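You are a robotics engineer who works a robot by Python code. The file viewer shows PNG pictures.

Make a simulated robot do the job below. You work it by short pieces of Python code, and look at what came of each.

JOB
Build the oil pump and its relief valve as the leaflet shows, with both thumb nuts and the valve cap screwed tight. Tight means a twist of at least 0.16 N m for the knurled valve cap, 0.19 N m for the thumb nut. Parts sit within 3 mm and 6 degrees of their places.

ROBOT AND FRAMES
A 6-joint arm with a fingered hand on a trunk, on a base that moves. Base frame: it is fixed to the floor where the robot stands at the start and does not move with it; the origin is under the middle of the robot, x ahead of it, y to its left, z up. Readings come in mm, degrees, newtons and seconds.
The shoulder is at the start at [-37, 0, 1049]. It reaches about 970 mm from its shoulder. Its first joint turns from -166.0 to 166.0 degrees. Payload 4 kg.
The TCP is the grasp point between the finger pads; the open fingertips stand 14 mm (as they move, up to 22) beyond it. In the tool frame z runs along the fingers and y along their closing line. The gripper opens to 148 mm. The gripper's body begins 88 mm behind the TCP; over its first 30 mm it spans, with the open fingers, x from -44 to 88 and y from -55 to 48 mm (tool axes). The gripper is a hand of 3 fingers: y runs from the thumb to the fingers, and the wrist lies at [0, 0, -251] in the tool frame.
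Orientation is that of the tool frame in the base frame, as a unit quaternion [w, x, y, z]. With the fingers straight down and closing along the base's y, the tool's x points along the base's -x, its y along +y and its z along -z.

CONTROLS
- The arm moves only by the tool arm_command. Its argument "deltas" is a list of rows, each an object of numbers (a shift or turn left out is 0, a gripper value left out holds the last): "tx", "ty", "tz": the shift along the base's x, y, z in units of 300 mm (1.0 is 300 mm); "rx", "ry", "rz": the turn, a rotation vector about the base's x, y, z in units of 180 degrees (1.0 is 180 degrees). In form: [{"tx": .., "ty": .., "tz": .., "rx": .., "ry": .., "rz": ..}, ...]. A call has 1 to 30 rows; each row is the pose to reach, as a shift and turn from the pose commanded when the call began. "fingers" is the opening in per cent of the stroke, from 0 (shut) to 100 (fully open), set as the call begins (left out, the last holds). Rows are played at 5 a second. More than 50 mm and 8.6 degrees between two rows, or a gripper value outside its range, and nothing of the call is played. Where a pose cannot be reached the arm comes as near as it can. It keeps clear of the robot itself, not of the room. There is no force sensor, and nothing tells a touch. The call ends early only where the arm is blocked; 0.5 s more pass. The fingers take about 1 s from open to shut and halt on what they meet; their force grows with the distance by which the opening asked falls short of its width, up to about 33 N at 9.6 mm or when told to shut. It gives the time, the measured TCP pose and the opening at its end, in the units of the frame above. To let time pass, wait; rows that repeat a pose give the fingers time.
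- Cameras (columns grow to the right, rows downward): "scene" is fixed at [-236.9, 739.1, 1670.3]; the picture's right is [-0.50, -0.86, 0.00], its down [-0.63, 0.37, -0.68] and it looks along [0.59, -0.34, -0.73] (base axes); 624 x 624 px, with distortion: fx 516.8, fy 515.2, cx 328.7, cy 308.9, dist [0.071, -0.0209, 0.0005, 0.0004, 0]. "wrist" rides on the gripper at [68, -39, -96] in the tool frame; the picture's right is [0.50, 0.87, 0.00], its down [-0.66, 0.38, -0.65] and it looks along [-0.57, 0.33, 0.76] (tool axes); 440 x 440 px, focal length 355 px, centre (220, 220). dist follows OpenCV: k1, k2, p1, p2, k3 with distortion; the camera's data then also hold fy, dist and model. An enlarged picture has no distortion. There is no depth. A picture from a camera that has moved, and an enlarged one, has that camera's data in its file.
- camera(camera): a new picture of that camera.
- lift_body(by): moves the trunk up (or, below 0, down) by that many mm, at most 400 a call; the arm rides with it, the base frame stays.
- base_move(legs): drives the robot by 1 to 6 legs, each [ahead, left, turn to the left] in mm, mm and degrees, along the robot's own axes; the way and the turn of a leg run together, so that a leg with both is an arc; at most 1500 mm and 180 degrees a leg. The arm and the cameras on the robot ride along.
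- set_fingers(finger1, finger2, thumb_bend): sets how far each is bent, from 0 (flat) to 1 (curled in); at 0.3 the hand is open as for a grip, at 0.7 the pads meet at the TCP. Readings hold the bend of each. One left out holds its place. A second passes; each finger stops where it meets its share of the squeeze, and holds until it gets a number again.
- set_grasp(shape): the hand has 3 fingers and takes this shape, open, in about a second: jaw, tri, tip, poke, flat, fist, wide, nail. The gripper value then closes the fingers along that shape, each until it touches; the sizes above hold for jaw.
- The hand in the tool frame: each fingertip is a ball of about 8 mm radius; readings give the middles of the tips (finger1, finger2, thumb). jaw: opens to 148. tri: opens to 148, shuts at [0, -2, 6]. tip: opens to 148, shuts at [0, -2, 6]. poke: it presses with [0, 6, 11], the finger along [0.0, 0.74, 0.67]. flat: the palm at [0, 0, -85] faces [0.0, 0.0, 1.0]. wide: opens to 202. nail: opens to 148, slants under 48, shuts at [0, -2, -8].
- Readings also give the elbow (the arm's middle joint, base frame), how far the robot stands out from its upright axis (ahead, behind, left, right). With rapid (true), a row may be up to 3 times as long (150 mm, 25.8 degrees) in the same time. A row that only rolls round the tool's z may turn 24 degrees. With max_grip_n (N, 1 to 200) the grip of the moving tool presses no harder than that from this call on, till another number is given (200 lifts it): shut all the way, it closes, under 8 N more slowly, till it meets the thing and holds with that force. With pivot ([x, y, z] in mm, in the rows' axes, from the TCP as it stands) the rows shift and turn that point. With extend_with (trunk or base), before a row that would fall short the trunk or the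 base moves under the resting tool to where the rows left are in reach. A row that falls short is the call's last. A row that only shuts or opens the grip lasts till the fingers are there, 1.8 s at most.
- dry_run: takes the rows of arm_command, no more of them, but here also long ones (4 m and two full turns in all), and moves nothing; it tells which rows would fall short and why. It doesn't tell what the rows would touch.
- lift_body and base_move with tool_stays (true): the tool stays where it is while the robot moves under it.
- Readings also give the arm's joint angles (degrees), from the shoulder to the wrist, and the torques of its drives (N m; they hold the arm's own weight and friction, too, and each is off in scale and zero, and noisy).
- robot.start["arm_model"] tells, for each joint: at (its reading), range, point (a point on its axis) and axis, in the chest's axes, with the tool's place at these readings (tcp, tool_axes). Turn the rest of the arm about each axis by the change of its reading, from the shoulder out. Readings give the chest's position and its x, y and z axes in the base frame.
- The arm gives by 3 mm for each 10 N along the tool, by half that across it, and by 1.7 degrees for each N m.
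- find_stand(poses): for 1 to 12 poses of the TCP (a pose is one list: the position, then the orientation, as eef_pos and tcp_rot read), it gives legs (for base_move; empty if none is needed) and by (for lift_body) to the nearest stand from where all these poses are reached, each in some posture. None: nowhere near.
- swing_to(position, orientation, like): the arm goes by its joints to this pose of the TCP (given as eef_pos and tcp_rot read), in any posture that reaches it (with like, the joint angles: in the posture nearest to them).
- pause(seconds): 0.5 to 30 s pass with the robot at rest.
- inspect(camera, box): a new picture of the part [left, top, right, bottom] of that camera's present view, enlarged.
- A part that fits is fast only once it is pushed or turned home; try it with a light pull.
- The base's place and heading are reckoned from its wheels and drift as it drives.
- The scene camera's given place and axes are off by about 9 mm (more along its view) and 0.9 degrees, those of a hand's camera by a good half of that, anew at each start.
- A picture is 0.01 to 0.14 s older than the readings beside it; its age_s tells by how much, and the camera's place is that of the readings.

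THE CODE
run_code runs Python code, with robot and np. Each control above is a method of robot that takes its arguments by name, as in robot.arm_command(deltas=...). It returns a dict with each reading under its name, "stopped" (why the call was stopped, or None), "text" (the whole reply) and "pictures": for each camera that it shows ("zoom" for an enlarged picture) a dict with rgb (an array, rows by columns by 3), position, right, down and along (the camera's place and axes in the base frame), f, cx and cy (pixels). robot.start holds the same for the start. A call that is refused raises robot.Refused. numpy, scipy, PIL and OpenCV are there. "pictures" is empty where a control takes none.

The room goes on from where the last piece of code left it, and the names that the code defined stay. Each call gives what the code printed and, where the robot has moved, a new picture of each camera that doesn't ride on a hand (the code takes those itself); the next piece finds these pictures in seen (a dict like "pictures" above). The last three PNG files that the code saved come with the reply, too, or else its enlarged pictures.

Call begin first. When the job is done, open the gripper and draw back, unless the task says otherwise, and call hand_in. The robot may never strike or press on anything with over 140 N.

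Request:
begin()

```text
The code runs in /workdir/runs/start0.
time: 0.0
eef_pos: [343.7, -39.7, 1157.0]
tcp_rot: [0.001, -0.001, 1.0, 0.0]
grip_width: 147.7
shape: jaw
bend: [0.3, 0.3, 0.3]
fingertips: [[71.6, 40.6, 6.1], [-71.2, 41.6, 5.7], [0.3, -82.2, 6.1]]
joint angles: [7.4, -10.7, 0.0, 99.2, 1.3, 81.2, -97.5]
joint torques: [-0.28, -10.9, -0.54, -5.25, -0.03, 0.12, 0.1]
elbow: [1.3, 1.6, 1421.9]
trunk travel left (down, up): [-200.0, 117.0]
robot x, y, heading: [0.7, -0.5, -0.1]
stands out: [426.0, 309.0, 334.0, 260.0]
chest position: [-66.2, -0.4, 1053.3]
chest axes: [[0.9839, 0.0, -0.1789], [0.0, 1.0, 0.0], [0.1789, 0.0, 0.9839]]
at 0 s; pictures: scene
```

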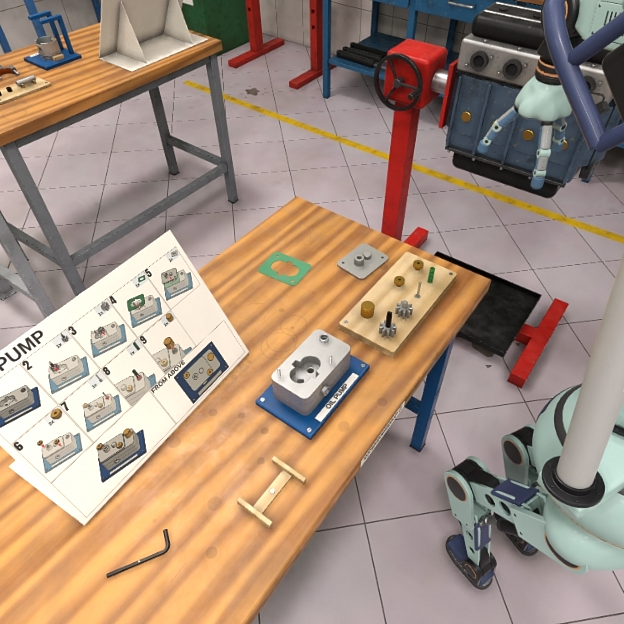

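```python
import json
print({k:v for k,v in robot.start.items() if k not in('pictures',)})
from PIL import Image
def save(p,name,scale=1):
    im=Image.fromarray(p['rgb'] if isinstance(p,dict) else p)
    if scale!=1: im=im.resize((int(im.width*scale),int(im.height*scale)),Image.LANCZOS)
    im.save(name)
r=robot.inspect(camera='scene',box=[0,225,260,530]); save(r['pictures']['zoom'],'a.png'); print(r['text'], r['pictures']['zoom']['rgb'].shape)
r=robot.inspect(camera='scene',box=[320,225,470,375]); save(r['pictures']['zoom'],'b.png')
r=robot.inspect(camera='scene',box=[245,315,375,445]); save(r['pictures']['zoom'],'c.png')
print({k:v for k,v in r['pictures']['zoom'].items() if k!='rgb'})
```

```text
{'stopped': None, 'text': 'time: 0.0\neef_pos: [343.7, -39.7, 1157.0]\ntcp_rot: [0.001, -0.001, 1.0, 0.0]\ngrip_width: 147.7\nshape: jaw\nbend: [0.3, 0.3, 0.3]\nfingertips: [[71.6, 40.6, 6.1], [-71.2, 41.6, 5.7], [0.3, -82.2, 6.1]]\njoint angles: [7.4, -10.7, 0.0, 99.2, 1.3, 81.2, -97.5]\njoint torques: [-0.28, -10.9, -0.54, -5.25, -0.03, 0.12, 0.1]\nelbow: [1.3, 1.6, 1421.9]\ntrunk travel left (down, up): [-200.0, 117.0]\nrobot x, y, heading: [0.7, -0.5, -0.1]\nstands out: [426.0, 309.0, 334.0, 260.0]\nchest position: [-66.2, -0.4, 1053.3]\nchest axes: [[0.9839, 0.0, -0.1789], [0.0, 1.0, 0.0], [0.1789, 0.0, 0.9839]]', 'time': 0.0, 'eef_pos': [343.7, -39.7, 1157.0], 'tcp_rot': [0.001, -0.001, 1.0, 0.0], 'grip_width': 147.7, 'shape': 'jaw', 'bend': [0.3, 0.3, 0.3], 'fingertips': [[71.6, 40.6, 6.1], [-71.2, 41.6, 5.7], [0.3, -82.2, 6.1]], 'joint angles': [7.4, -10.7, 0.0, 99.2, 1.3, 81.2, -97.5], 'joint torques': [-0.28, -10.9, -0.54, -5.25, -0.03, 0.12, 0.1], 'elbow': [1.3, 1.6, 1421.9], 'trunk travel left (down, up)': [-200.0, 117.0], 'robot x, y, heading': [0.7, -0.5, -0.1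], 'stands out': [426.0, 309.0, 334.0, 260.0], 'chest position': [-66.2, -0.4, 1053.3], 'chest axes': [[0.9839, 0.0, -0.1789], [0.0, 1.0, 0.0], [0.1789, 0.0, 0.9839]], 'arm_model': {'at': [7.4, -10.66, 0.0, 99.22, 1.33, 81.21, -97.48], 'range': [[-164.0, 164.0], [-84.0, 118.0], [0.0, 0.0], [2.0, 147.0], [-164.0, 164.0], [-115.0, 115.0], [-172.0, 172.0]], 'point': [[30.0, 0.0, -167.5], [30.0, 0.0, 0.0], [9.4, 2.7, 110.4], [-1.6, 4.1, 375.0], [107.1, -10.0, 415.8], [340.0, -40.3, 421.7], [352.6, -40.3, 352.8]], 'axis': [[0.0, 0.0, -1.0], [0.1287, 0.9917, 0.0], [0.0, 0.0, 0.0], [0.1287, 0.9917, 0.0], [0.9914, -0.1287, 0.0251], [0.1281, 0.9915, 0.0233], [0.179, 0.0, -0.9838]], 'slides': [False, False, False, False, False, False, False], 'tcp': [384.9, -40.3, 175.0], 'tool_axes': [[-0.9838, 0.0, -0.179], [0.0, 1.0, 0.0], [0.179, 0.0, -0.9838]]}}
2.06 times; it has an f, cx and cy of its own (624, 624, 3)
{'position': array([-236.9,  739.1, 1670.3]), 'right': array([-0.5039, -0.8638,  0.    ]), 'down': array([-0.6349,  0.3703, -0.6781]), 'along': array([ 0.5857, -0.3417, -0.735 ]), 'f': 2484.9, 'cx': 401.5, 'cy': -29.2, 'age_s': 0.024}
at 0 s; pictures: a.png, b.png, c.png
```

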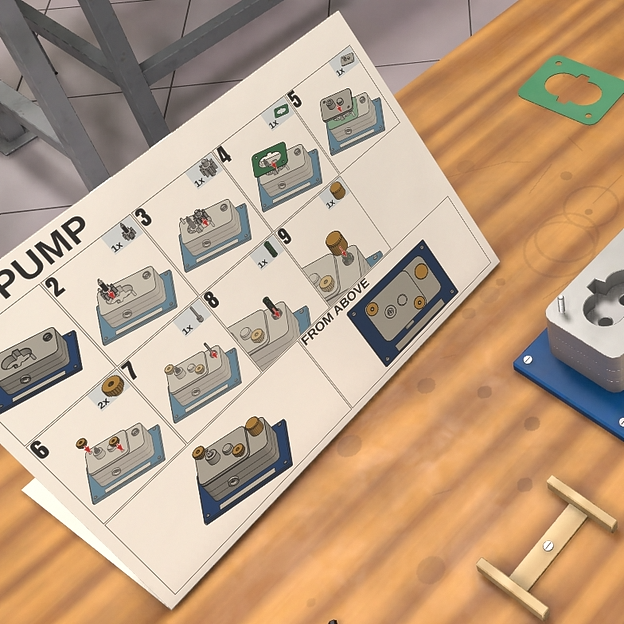

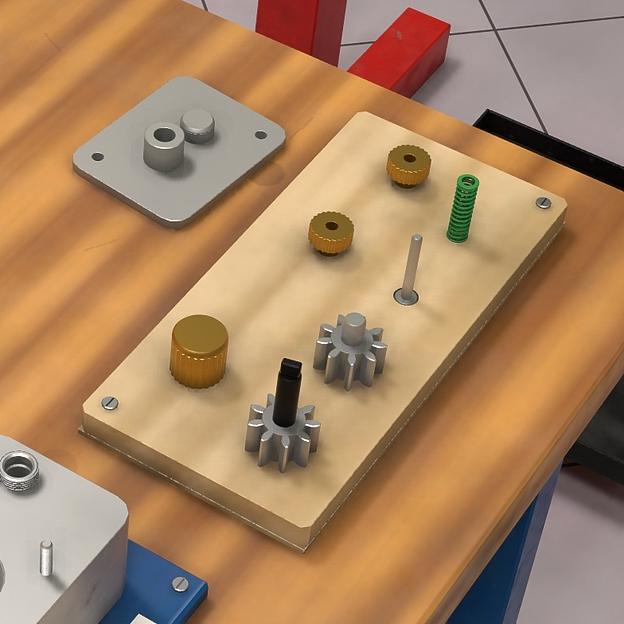

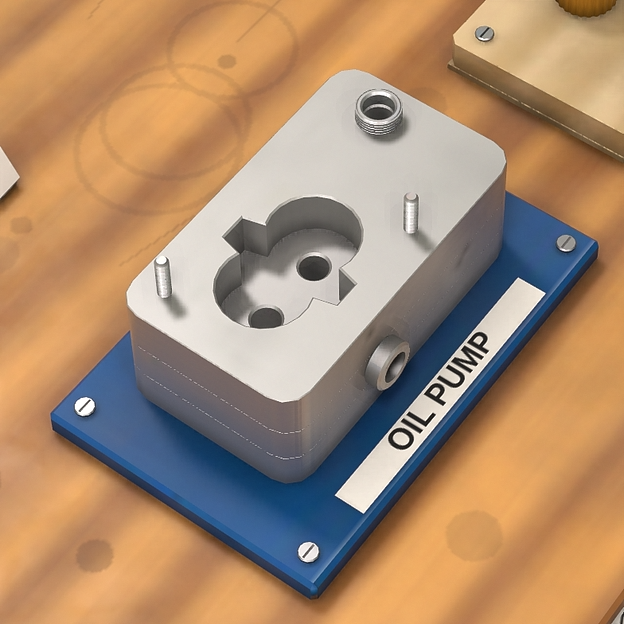

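```python
r=robot.inspect(camera='scene',box=[0,310,115,425]); save(r['pictures']['zoom'],'a.png',1.5)
r=robot.inspect(camera='scene',box=[100,240,215,355]); save(r['pictures']['zoom'],'b.png',1.5)
r=robot.inspect(camera='scene',box=[120,305,235,420]); save(r['pictures']['zoom'],'c.png',1.5)
```

```text
at 0 s; pictures: a.png, b.png, c.png
```

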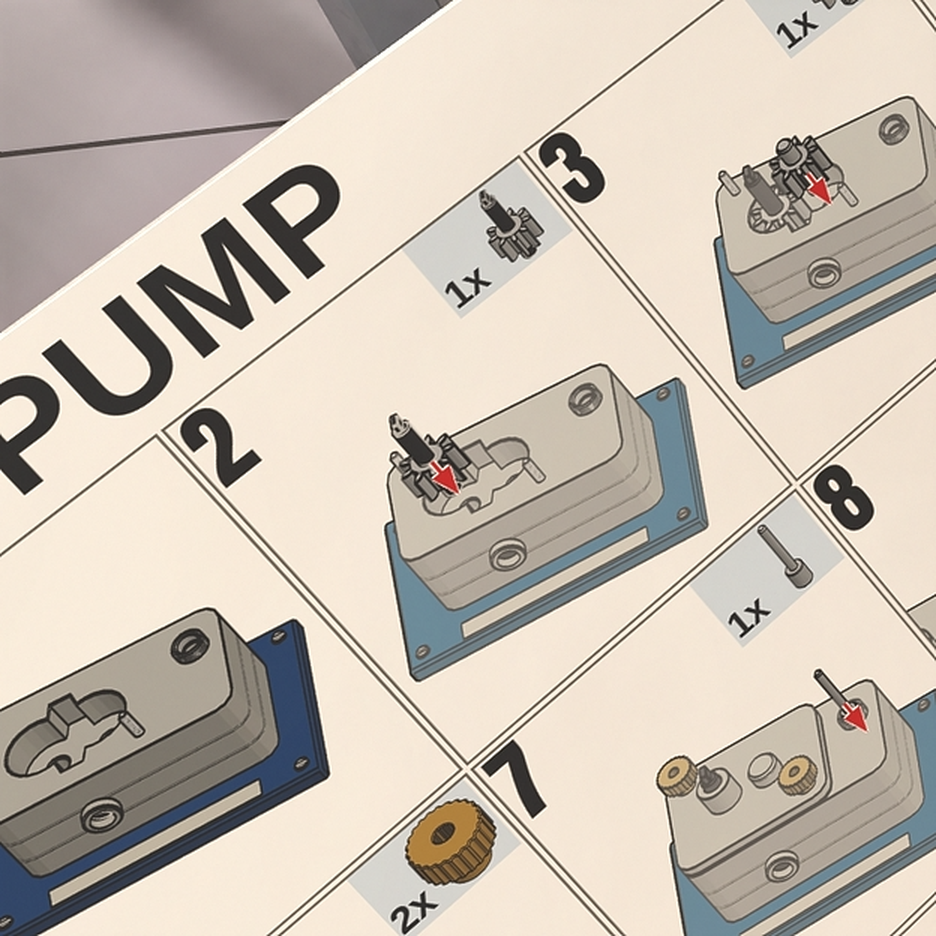

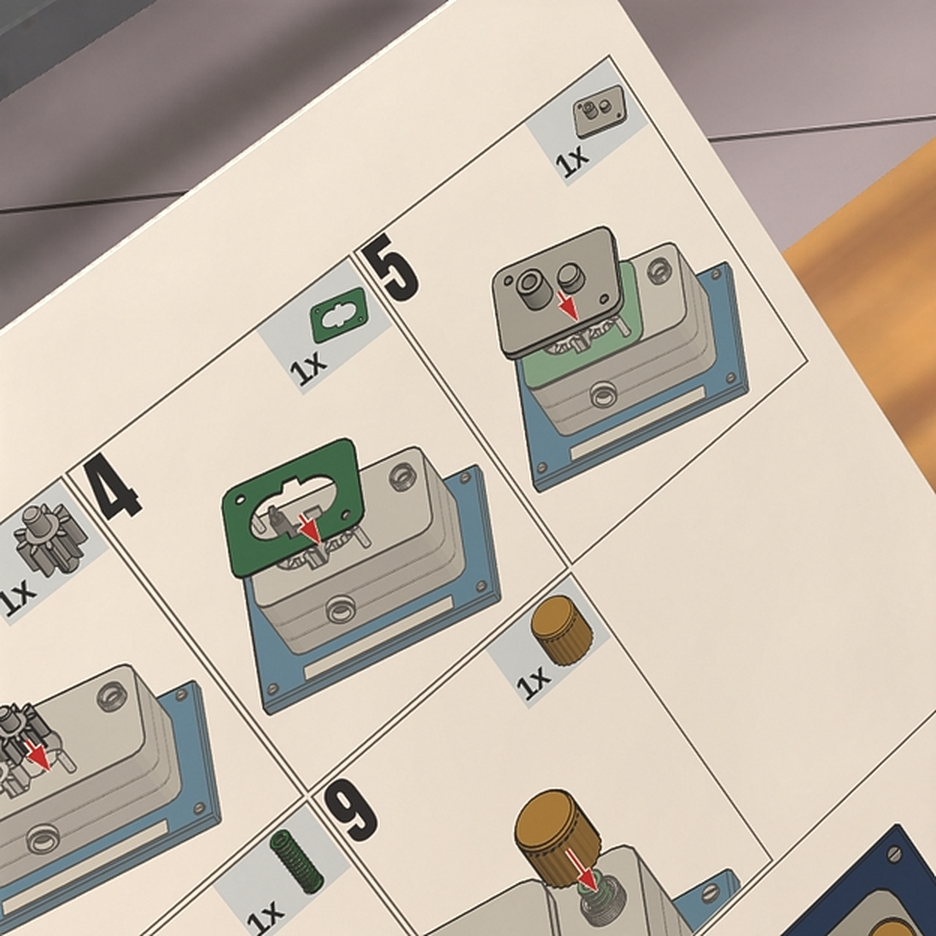

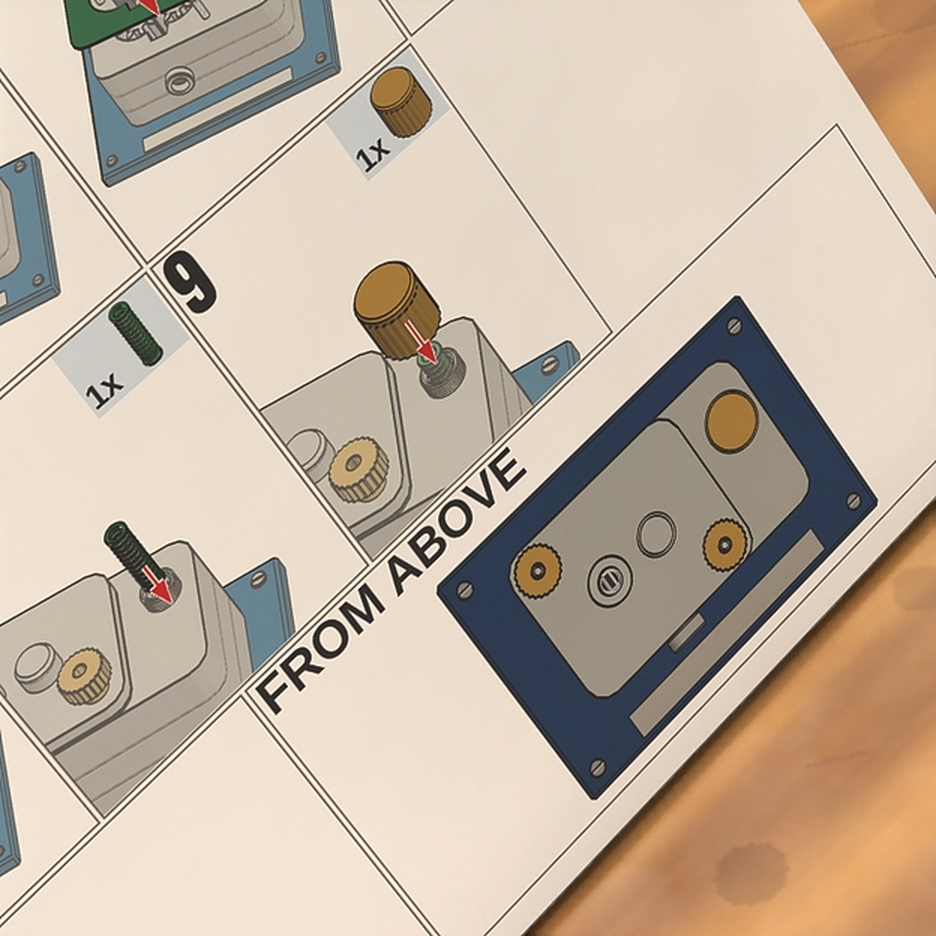

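```python
r=robot.inspect(camera='scene',box=[30,380,150,500]); save(r['pictures']['zoom'],'a.png',1.5)
r=robot.inspect(camera='scene',box=[70,335,175,440]); save(r['pictures']['zoom'],'b.png',1.5)
r=robot.inspect(camera='scene',box=[250,210,400,330]); save(r['pictures']['zoom'],'c.png',1.5)
```

```text
at 0 s; pictures: a.png, b.png, c.png
```

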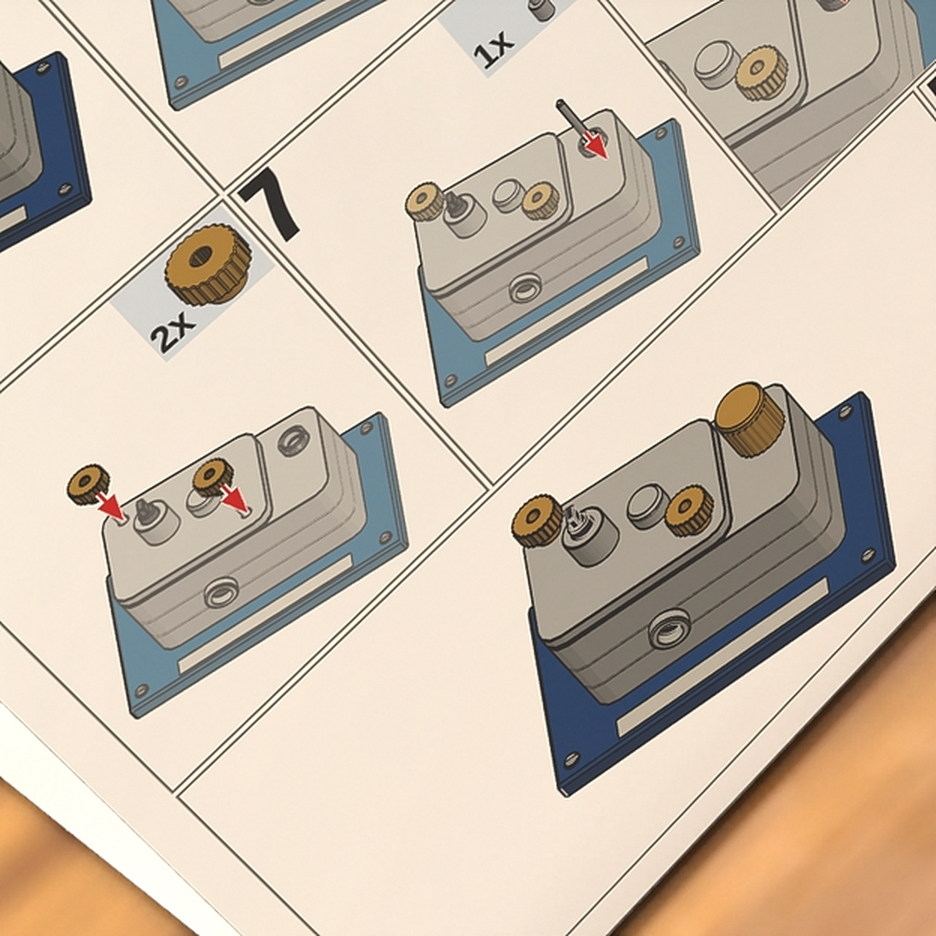

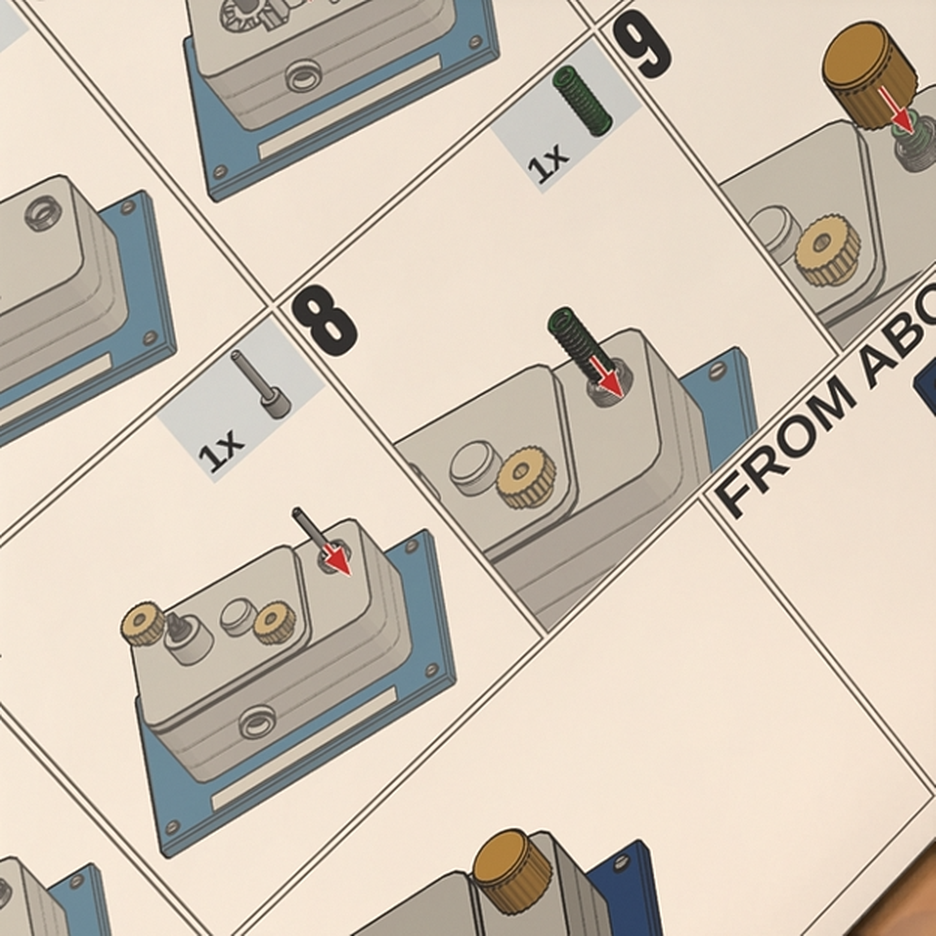

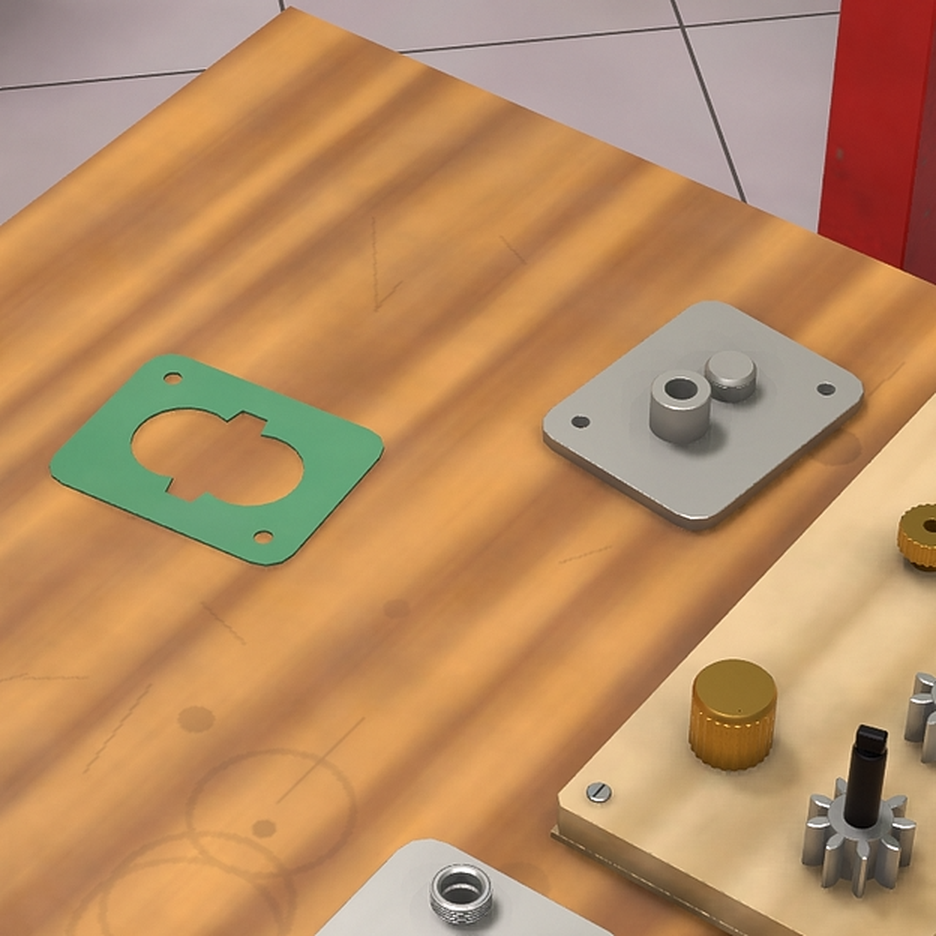

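```python
r=robot.inspect(camera='scene',box=[335,385,425,475]); save(r['pictures']['zoom'],'a.png',1.2)
r=robot.inspect(camera='scene',box=[220,440,320,540]); save(r['pictures']['zoom'],'b.png')
r=robot.camera(camera='wrist'); save(r['pictures']['wrist'],'c.png',2)
print({k:v for k,v in r['pictures']['wrist'].items() if k!='rgb'})
print(r.keys())
print({k:v for k,v in robot.start['pictures']['scene'].items() if k!='rgb'})
```

```text
{'position': array([ 275. ,  -77.8, 1253.6]), 'right': array([-5.009e-01,  8.655e-01,  8.000e-04]), 'down': array([0.6547, 0.3783, 0.6544]), 'along': array([ 0.5662,  0.3284, -0.7561]), 'f': 354.8, 'cx': 220.0, 'cy': 220.0, 'age_s': 0.034}
dict_keys(['stopped', 'text', 'taken', 'pictures'])
{'position': array([-236.9,  739.1, 1670.3]), 'right': array([-0.5039, -0.8638,  0.    ]), 'down': array([-0.6349,  0.3703, -0.6781]), 'along': array([ 0.5857, -0.3417, -0.735 ]), 'f': 516.8, 'cx': 328.7, 'cy': 308.9, 'fy': 515.2, 'dist': array([ 0.071 , -0.0209,  0.0005,  0.0004,  0.    ]), 'model': 'radial', 'age_s': 0.024}
at 0 s; pictures: a.png, b.png, c.png
```

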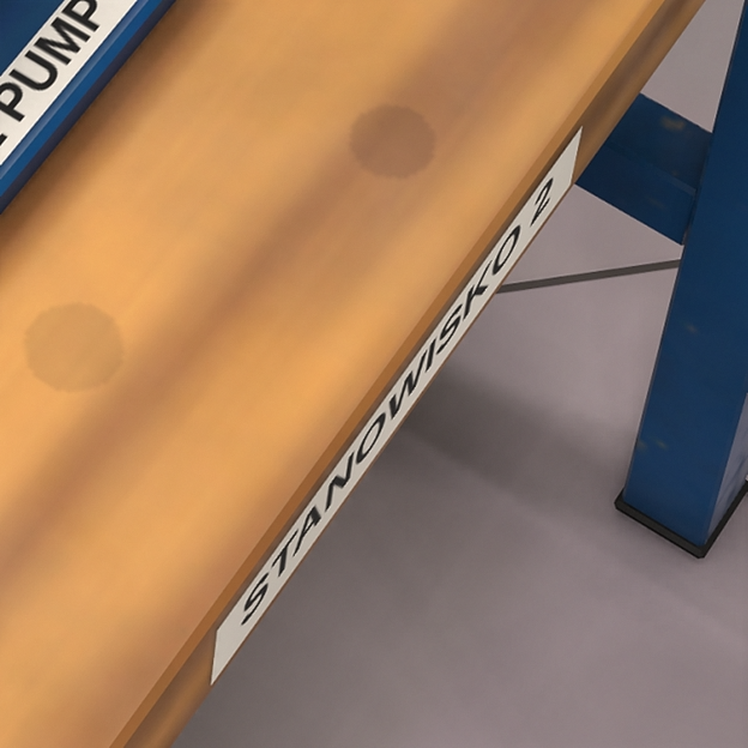

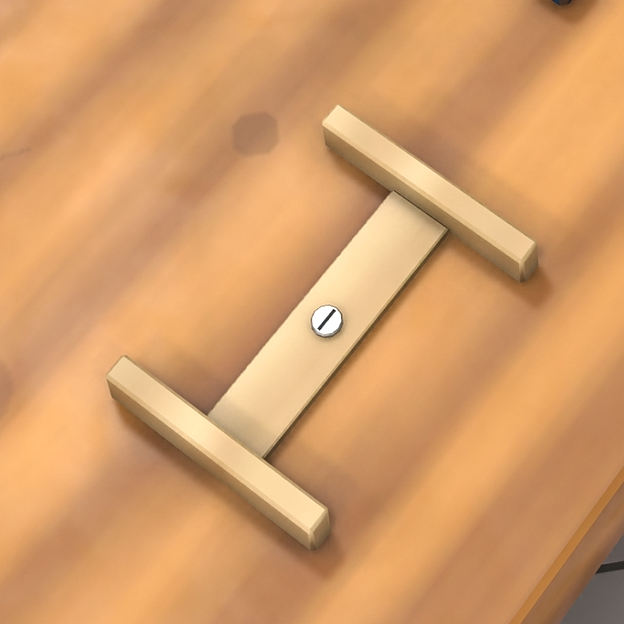

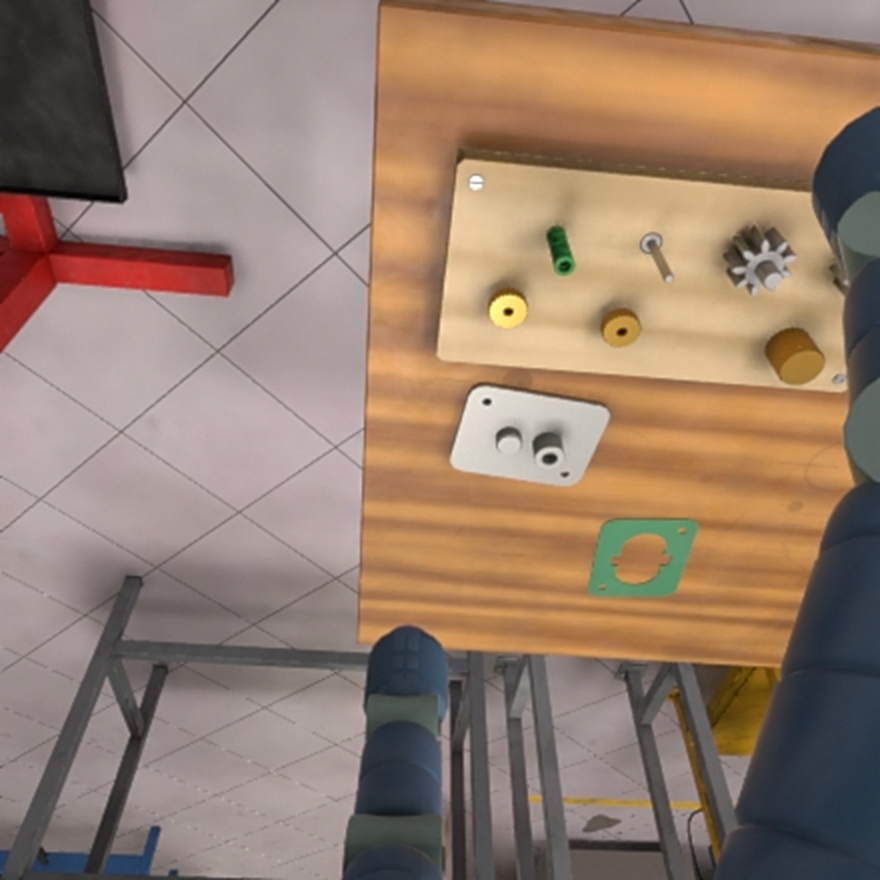

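```python
import cv2
from scipy.spatial.transform import Rotation as Rot
def ray(p,u,v):
    f=p['f'];fy=p.get('fy',f)
    if 'dist' in p and np.any(p['dist']):
        K=np.array([[f,0,p['cx']],[0,fy,p['cy']],[0,0,1]])
        x,y=cv2.undistortPoints(np.array([[[u,v]]],float),K,np.array(p['dist']))[0,0]
    else: x=(u-p['cx'])/f;y=(v-p['cy'])/fy
    d=np.array(p['along'])+x*np.array(p['right'])+y*np.array(p['down'])
    return np.array(p['position'],float),d/np.linalg.norm(d)
def onz(p,u,v,z):
    o,d=ray(p,u,v); return o+d*(z-o[2])/d[2]
def tri(rays):
    A=np.zeros((3,3));b=np.zeros(3)
    for o,d in rays:
        M=np.eye(3)-np.outer(d,d);A+=M;b+=M@o
    X=np.linalg.solve(A,b)
    return X,[round(float(np.linalg.norm(np.cross(X-o,d))),2) for o,d in rays]
def proj(p,X):
    d=np.array(X,float)-p['position']
    z=d@p['along']; return np.array([p['cx']+p['f']*(d@p['right'])/z,p['cy']+p.get('fy',p['f'])*(d@p['down'])/z])
np.set_printoptions(precision=2,suppress=True,linewidth=150)
w0=r['pictures']['wrist']
zb=robot.inspect(camera='scene',box=[320,225,470,375])['pictures']['zoom']
zc=robot.inspect(camera='scene',box=[245,315,375,445])['pictures']['zoom']
zg=robot.inspect(camera='scene',box=[250,210,400,330])['pictures']['zoom']
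for n,a,b in [('screw1',(543,203),(476,182)),('screw2',(110,403),(839,379)),('nut1',(410,158),(508,311)),('nut2',(331,226),(621,331)),('spring top',(467,181),(564,267)),('plunger top',(417,237),(670,279)),('plunger base',(406,296),(651,243)),('idler top',(354,318),(772,282)),('cap top',(200,335),(802,364)),('cover hole1',(261,135),(486,402)),('cover hole2',(97,157),(564,474)),('cover boss',(164,134),(549,459))]:
    print(n,*tri([ray(zb,*a),ray(w0,b[0]/2,b[1]/2)]))
for n,a,b in [('g1',(172,378),(602,588)),('g2',(262,537),(681,531)),('corner',(290,8),(359,641))]:
    print(n,*tri([ray(zg,a[0]/1.5,a[1]/1.5),ray(w0,b[0]/2,b[1]/2)]))
```

```text
screw1 [406.74  25.67 807.77] [4.17, 4.17]
screw2 [391.02 332.68 824.  ] [4.91, 4.91]
nut1 [461.83  85.33 829.87] [6.14, 6.14]
nut2 [435.33 160.44 832.91] [5.5, 5.5]
spring top [409.08  88.76 854.13] [5.13, 5.13]
plunger top [380.81 145.98 862.12] [4.84, 4.84]
plunger base [381.29 145.08 814.64] [4.15, 4.15]
idler top [353.2  206.44 855.22] [4.29, 4.29]
cap top [389.39 278.18 847.44] [4.02, 4.02]
cover hole1 [551.1 127.1 800.7] [8.09, 8.09]
cover hole2 [580.92 225.76 804.88] [8.22, 8.22]
cover boss [560.25 192.19 823.87] [8.07, 8.07]
g1 [688.47 353.42 804.94] [9.23, 9.23]
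g2 [586.87 365.24 803.9 ] [7.75, 7.75]
corner [901.1  186.19 798.72] [10.65, 10.65]
at 0 s; pictures: 014_zoom.png, 015_zoom.png, 016_zoom.png
```

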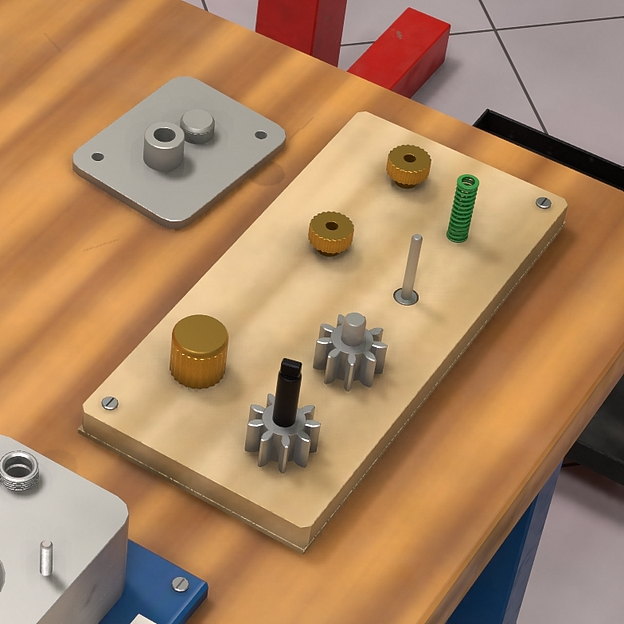

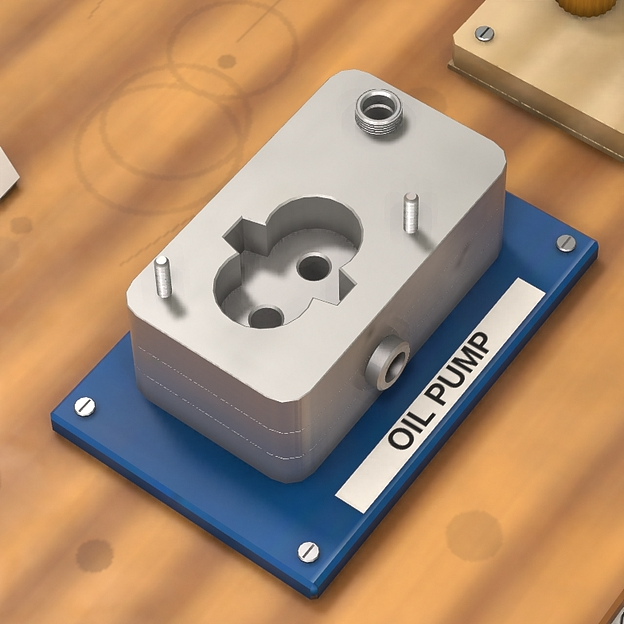

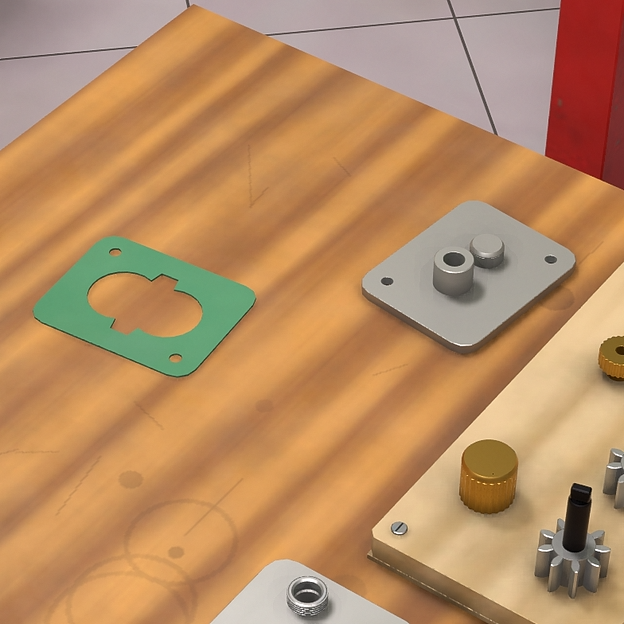

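```python
S0=robot.start['pictures']['scene']
for n,a,z in [('plate scr1',(85,406),810),('scr2',(308,551),810),('scr3',(565,243),810),('valve',(379,103),875),('stud1',(164,295),865),('stud2',(411,232),865),('hole1',(266,317),845),('hole2',(314,267),845)]:
    print(n,onz(zc,*a,z))
for n,a,z in [('leaf br',(249,352),800),('leaf bl',(84,524),800),('corner1',(490,280),800),('edge',(248,622),800),('corner2',(297,197),800),('H',(272,491),805),('key',(140,560),800),('foot',(470,570),0),('foot2',(520,545),0),('leg',(415,450),0)]:
    print(n,onz(S0,*a,z))
qd=[0,0,1,0]
print(robot.find_stand(poses=[[400,90,840]+qd,[640,360,800]+qd,[250,540,860]+qd,[570,180,810]+qd, [250,540,1050]+qd])['text'])
```

```text
plate scr1 [305.91 571.   810.  ]
scr2 [202.64 524.6  810.  ]
scr3 [276.55 358.56 810.  ]
valve [337.07 415.05 875.  ]
stud1 [301.97 532.92 865.  ]
stud2 [279.51 433.39 865.  ]
hole1 [285.18 497.32 845.  ]
hole2 [296.99 468.86 845.  ]
leaf br [434.03 543.57 800.  ]
leaf bl [245.02 918.74 800.  ]
corner1 [343.48 -47.36 800.  ]
edge [-18.05 746.59 800.  ]
corner2 [878.73 193.04 800.  ]
H [135.26 633.98 805.  ]
key [144.13 856.9  800.  ]
foot [-25.12 132.43   0.  ]
foot2 [-46.12 -46.2    0.  ]
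leg [361.97  41.05   0.  ]
legs: [[75.0, 225.0, 0.0]]
by: 0.0
at 0 s; pictures: scene
```

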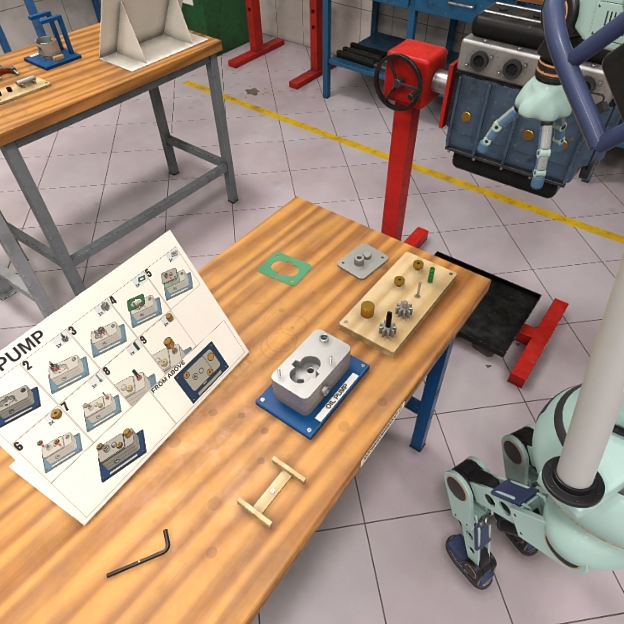

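```python
import time
for n,a in [('ring',(572,483)),('ring L',(543,480)),('ring R',(604,490)),('col top',(624,300)),('knee',(465,490)),('knee2',(520,445)),('sphere',(535,420))]:
    print(n,[onz(S0,*a,z).round(0).tolist() for z in (200,300,400,500,600,700,800)])
r=robot.inspect(camera='scene',box=[380,330,624,600]); save(r['pictures']['zoom'],'a.png',1.3)
def rows_to(p): 
    d=(np.array(p)-np.array([343.7,-39.7,1157.]))/300
    return [dict(tx=d[0],ty=d[1],tz=d[2])]
for p in [[400,90,840],[640,360,800],[300,520,860],[570,180,810],[300,520,1050]]:
    print(p,robot.dry_run(deltas=rows_to(p))['text'])
```

```text
ring [[-17.0, -207.0, 200.0], [-32.0, -143.0, 300.0], [-47.0, -78.0, 400.0], [-62.0, -14.0, 500.0], [-77.0, 50.0, 600.0], [-92.0, 115.0, 700.0], [-107.0, 179.0, 800.0]]
ring L [[30.0, -142.0, 200.0], [12.0, -82.0, 300.0], [-6.0, -22.0, 400.0], [-24.0, 38.0, 500.0], [-43.0, 98.0, 600.0], [-61.0, 158.0, 700.0], [-79.0, 218.0, 800.0]]
ring R [[-75.0, -269.0, 200.0], [-86.0, -201.0, 300.0], [-97.0, -132.0, 400.0], [-108.0, -64.0, 500.0], [-119.0, 5.0, 600.0], [-130.0, 74.0, 700.0], [-141.0, 142.0, 800.0]]
col top [[402.0, -951.0, 200.0], [359.0, -836.0, 300.0], [315.0, -721.0, 400.0], [272.0, -606.0, 500.0], [228.0, -491.0, 600.0], [185.0, -376.0, 700.0], [141.0, -261.0, 800.0]]
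knee [[118.0, 75.0, 200.0], [94.0, 120.0, 300.0], [70.0, 166.0, 400.0], [46.0, 211.0, 500.0], [22.0, 256.0, 600.0], [-3.0, 301.0, 700.0], [-27.0, 346.0, 800.0]]
knee2 [[144.0, -165.0, 200.0], [119.0, -103.0, 300.0], [93.0, -42.0, 400.0], [67.0, 19.0, 500.0], [41.0, 81.0, 600.0], [15.0, 142.0, 700.0], [-11.0, 204.0, 800.0]]
sphere [[185.0, -269.0, 200.0], [156.0, -201.0, 300.0], [128.0, -132.0, 400.0], [99.0, -64.0, 500.0], [70.0, 5.0, 600.0], [42.0, 74.0, 700.0], [13.0, 142.0, 800.0]]
[400, 90, 840] every row is in reach
fingertips at the last pose, as now bent (base frame): [[329.0, 130.0, 834.0], [471.0, 130.0, 834.0], [400.0, 7.0, 834.0]]
[640, 360, 800] would fall short: row 1 (row 1: the arm is stretched; short by 58.0 mm and 0.0 degrees; no clear posture reaches the last pose from here; it does with the base 71.0 mm ahead and 71.0 to the left; it does with the tool turned by [21.0, -21.0, 0.0] degrees about the base axes; with extend_with the robot looks for a place from which the rows are in reach)
fingertips at the last pose, as now bent (base frame): [[569.0, 400.0, 794.0], [711.0, 400.0, 794.0], [640.0, 277.0, 794.0]]
[300, 520, 860] every row is in reach
fingertips at the last pose, as now bent (base frame): [[229.0, 560.0, 854.0], [371.0, 560.0, 854.0], [300.0, 437.0, 854.0]]
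[570, 180, 810] every row is in reach
fingertips at the last pose, as now bent (base frame): [[499.0, 220.0, 804.0], [641.0, 220.0, 804.0], [570.0, 97.0, 804.0]]
[300, 520, 1050] every row is in reach
fingertips at the last pose, as now bent (base frame): [[229.0, 560.0, 1044.0], [371.0, 560.0, 1044.0], [300.0, 437.0, 1044.0]]
at 0 s; pictures: scene, a.png
```

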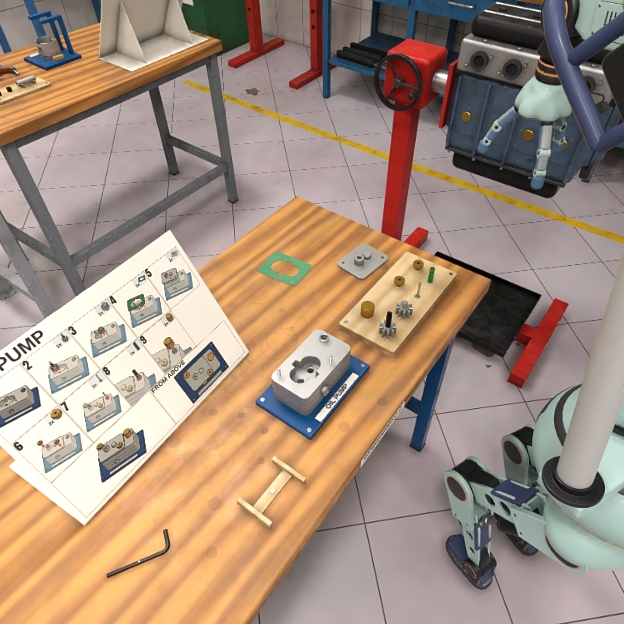

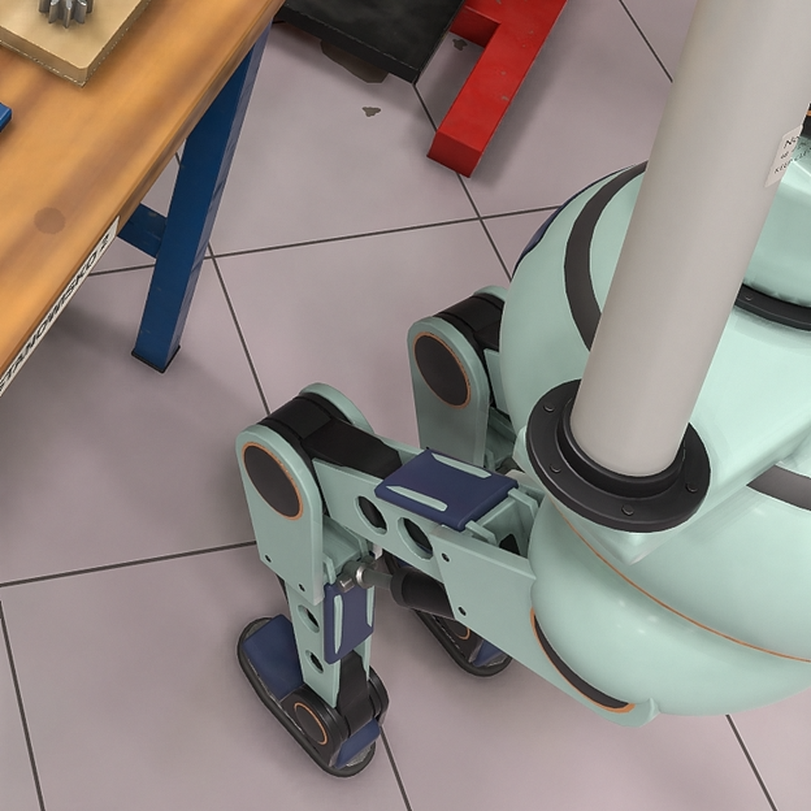

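```python
class St: pass
G=St(); G.last=robot.start
def q2R(q): return Rot.from_quat([q[1],q[2],q[3],q[0]])
RD=q2R([0,0,1,0])
def Ryaw(a,tilt=None):
    R=Rot.from_euler('z',a,degrees=True)*RD
    if tilt is not None: R=Rot.from_rotvec(np.radians(tilt))*R
    return R
def yawof(R):
    m=(R*RD.inv()).as_matrix(); return np.degrees(np.arctan2(m[1,0],m[0,0]))
G.p=np.array(robot.start['eef_pos'],float); G.R=q2R(robot.start['tcp_rot']); G.yaw=0.
def pos(): return np.array(G.last['eef_pos'],float)
def rot(): return q2R(G.last['tcp_rot'])
def status(tag=''):
    L=G.last; e=(rot()*G.R.inv()).as_rotvec(degrees=True)
    print(tag,'t',L['time'],'pos',pos(),'err',pos()-G.p,'yaw %.1f'%yawof(rot()),'rerr',e,'w',L['grip_width'],'q7',L['joint angles'][6],'STOP '+str(L['stopped']) if L['stopped'] else '')
def play(poses,**kw):
    # poses: list of (p,R) absolute commanded; split so that each call turns < 170 deg
    i=0
    while i<len(poses):
        rows=[];j=i
        while j<len(poses) and len(rows)<30:
            p,R=poses[j]; rv=(R*G.R.inv()).as_rotvec(degrees=True)
            if rows and np.linalg.norm(rv)>160: break
            d=(np.array(p)-G.p)/300; rv=rv/180
            rows.append(dict(tx=float(d[0]),ty=float(d[1]),tz=float(d[2]),rx=float(rv[0]),ry=float(rv[1]),rz=float(rv[2]))); j+=1
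        r=robot.arm_command(deltas=rows,**kw); G.last=r
        G.p=np.array(poses[j-1][0],float); G.R=poses[j-1][1]
        if r['stopped']:
            print('STOPPED',r['text'][:600]); return r
        i=j
    return r
def move(p=None,yaw=None,tilt=None,step=30,astep=None,hold=0,**kw):
    p=G.p.copy() if p is None else np.array(p,float)
    yaw=G.yaw if yaw is None else yaw
    t0=getattr(G,'tilt',np.zeros(3)); t1=t0 if tilt is None else np.array(tilt,float)
    d=np.linalg.norm(p-G.p); a=abs(yaw-G.yaw)+np.linalg.norm(t1-t0)
    if astep is None: astep=8.
    n=max(1,int(np.ceil(d/step)),int(np.ceil(a/astep)))
    ps=[(G.p+(p-G.p)*k/n,Ryaw(G.yaw+(yaw-G.yaw)*k/n,t0+(t1-t0)*k/n)) for k in range(1,n+1)]
    ps+=[ps[-1]]*hold
    r=play(ps,**kw); G.yaw=yaw; G.tilt=t1
    return r
def wrist(): 
    p=robot.camera(camera='wrist')['pictures']['wrist']; p['tcp']=pos(); p['R']=rot(); return p
def wzoom(box):
    p=robot.inspect(camera='wrist',box=[int(b) for b in box])['pictures']['zoom']; p['tcp']=pos(); p['R']=rot(); return p
def szoom(box): return robot.inspect(camera='scene',box=[int(b) for b in box])['pictures']['zoom']
r=move([420,100,1200],yaw=-170); status(); print(r['text']); print(r['pictures'].keys())
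w1=wrist(); save(w1,'a.png',2)
```

```text
t 5.2 pos [ 421.2  100.2 1201.5] err [1.2 0.2 1.5] yaw -170.0 rerr [-0.24  0.09 -0.02] w 147.7 q7 94.6 
time: 5.2
eef_pos: [421.2, 100.2, 1201.5]
tcp_rot: [0.002, 0.996, 0.087, -0.001]
grip_width: 147.7
shape: jaw
bend: [0.3, 0.3, 0.3]
fingertips: [[71.6, 40.6, 6.1], [-71.2, 41.6, 5.7], [0.3, -82.2, 6.1]]
joint angles: [-14.9, 3.4, 0.0, 75.1, -2.8, 91.7, 94.6]
joint torques: [-0.75, -16.33, -0.14, -5.18, 0.05, -0.03, 0.06]
elbow: [84.0, 13.8, 1403.9]
joints allow a turn about the tool's z of: [70.0, -260.0]
trunk travel left (down, up): [-200.0, 117.0]
robot x, y, heading: [0.7, -0.5, -0.1]
stands out: [508.0, 309.0, 334.0, 260.0]
chest position: [-66.0, -0.2, 1053.3]
chest axes: [[0.9838, 0.0, -0.179], [0.0, 1.0, -0.0001], [0.179, 0.0001, 0.9838]]
dict_keys([])
at 5 s; pictures: scene, a.png
```

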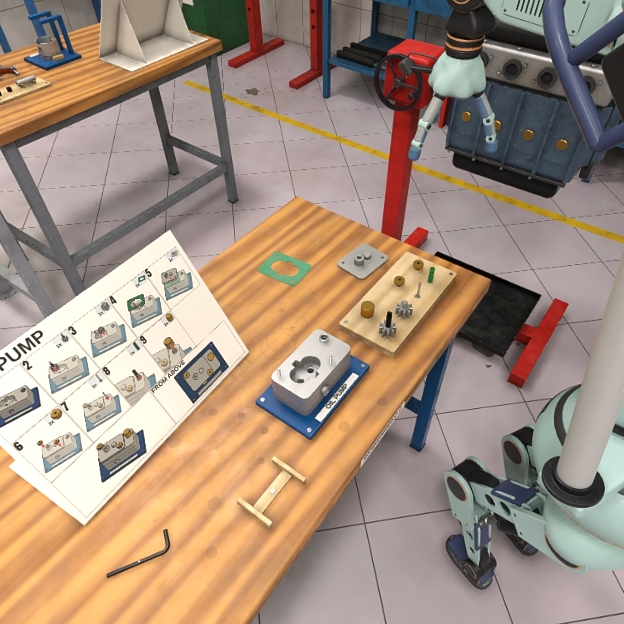

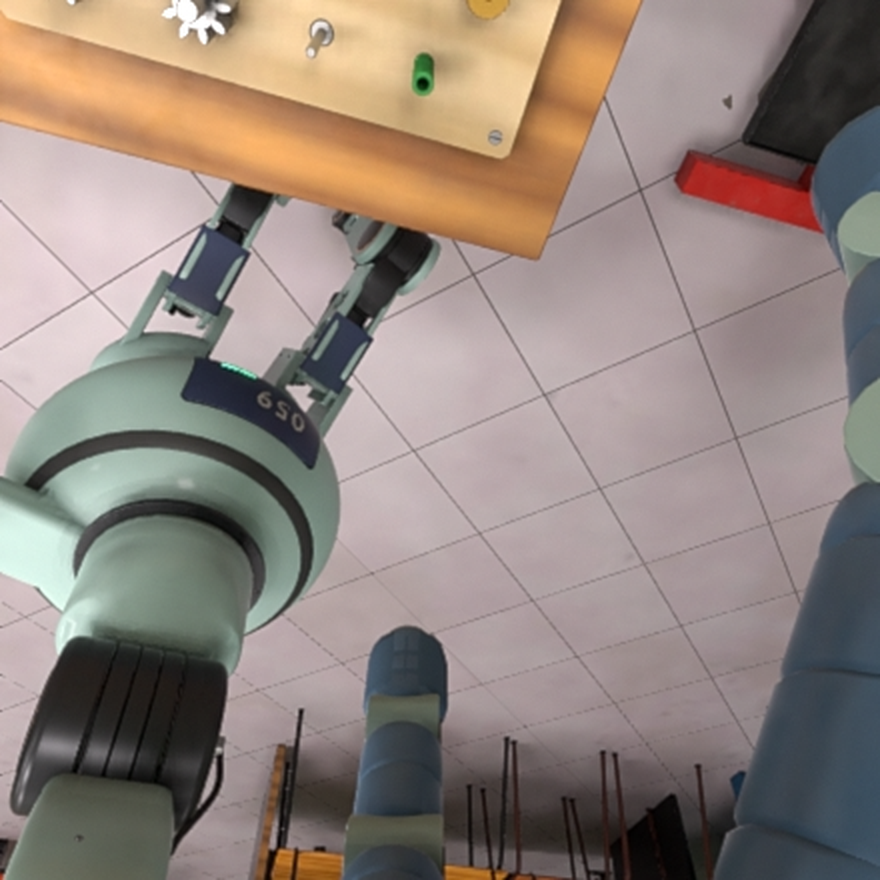

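```python
from scipy.optimize import least_squares
rs=[ray(w1,u/2,v/2) for u,v in [(340,510),(328,570),(290,610),(5,470),(30,415),(100,367),(320,440)]]+[ray(S0,u,v) for u,v in [(531,425),(537,400),(555,386),(575,380)]]
def f(x): return [np.linalg.norm(np.cross(x[:3]-o,d))-x[3] for o,d in rs]
s=least_squares(f,[-90,0,650,200]); print(s.x,s.fun)
print('knee L',tri([ray(S0,470,478),ray(w1,250/2,195/2)]),'knee R',tri([ray(S0,520,440),ray(w1,400/2,255/2)]))
print('corner',tri([ray(S0,490,280),ray(w1,540/2,260/2)]), onz(w1,270,130,800), onz(w1,0,62,800))
for p in [[640,360,800],[640,360,900]]:
    pass
print(robot.find_stand(poses=[[660,380,790]+qd,[660,380,950]+qd,[400,90,840]+qd,[300,520,860]+qd])['text'])
```

```text
[-108.05   12.25  772.98  163.99] [  1.94   6.78  -1.24  -1.     0.02  -6.77  -6.63   8.75  12.19   0.32 -14.38]
knee L (array([ 72.17, 125.2 , 425.7 ]), [21.69, 21.69]) knee R (array([104.64, -85.08, 375.96]), [16.41, 16.41])
corner (array([342.53, -58.63, 800.33]), [9.5, 9.5]) [337.51 -68.3  800.  ] [174.43 278.61 800.  ]
legs: [[150.0, 225.0, 0.0]]
by: -100.0
at 5 s; pictures: scene
```

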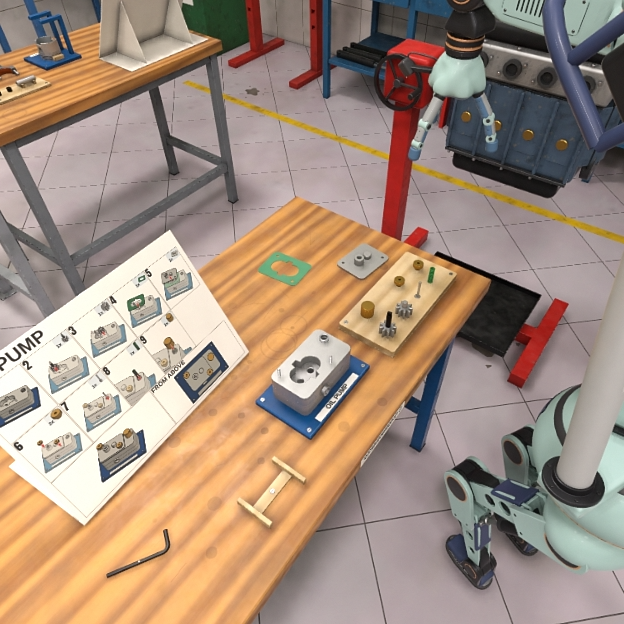

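```python
r=robot.base_move(legs=[[55,125,0]]); G.last=r; print(r['text'])
w1=wrist(); save(w1,'a.png',2)
```

```text
time: 7.1
eef_pos: [474.8, 222.8, 1200.0]
tcp_rot: [0.001, 0.996, 0.088, 0.0]
grip_width: 147.7
shape: jaw
bend: [0.3, 0.3, 0.3]
fingertips: [[71.6, 40.6, 6.1], [-71.2, 41.6, 5.7], [0.3, -82.2, 6.1]]
joint angles: [-14.9, 3.3, 0.0, 75.1, -2.8, 91.6, 94.4]
joint torques: [-0.69, -16.82, -0.19, -4.94, 0.13, -0.08, -0.01]
elbow: [140.3, 139.8, 1404.8]
trunk travel left (down, up): [-200.0, 117.0]
robot x, y, heading: [55.8, 125.0, -0.0]
stands out: [508.0, 309.0, 333.0, 260.0]
chest position: [-12.3, 124.7, 1053.4]
chest axes: [[0.9839, -0.0016, -0.1787], [0.0017, 1.0, 0.0006], [0.1787, -0.0008, 0.9839]]
at 7 s; pictures: scene, a.png
```

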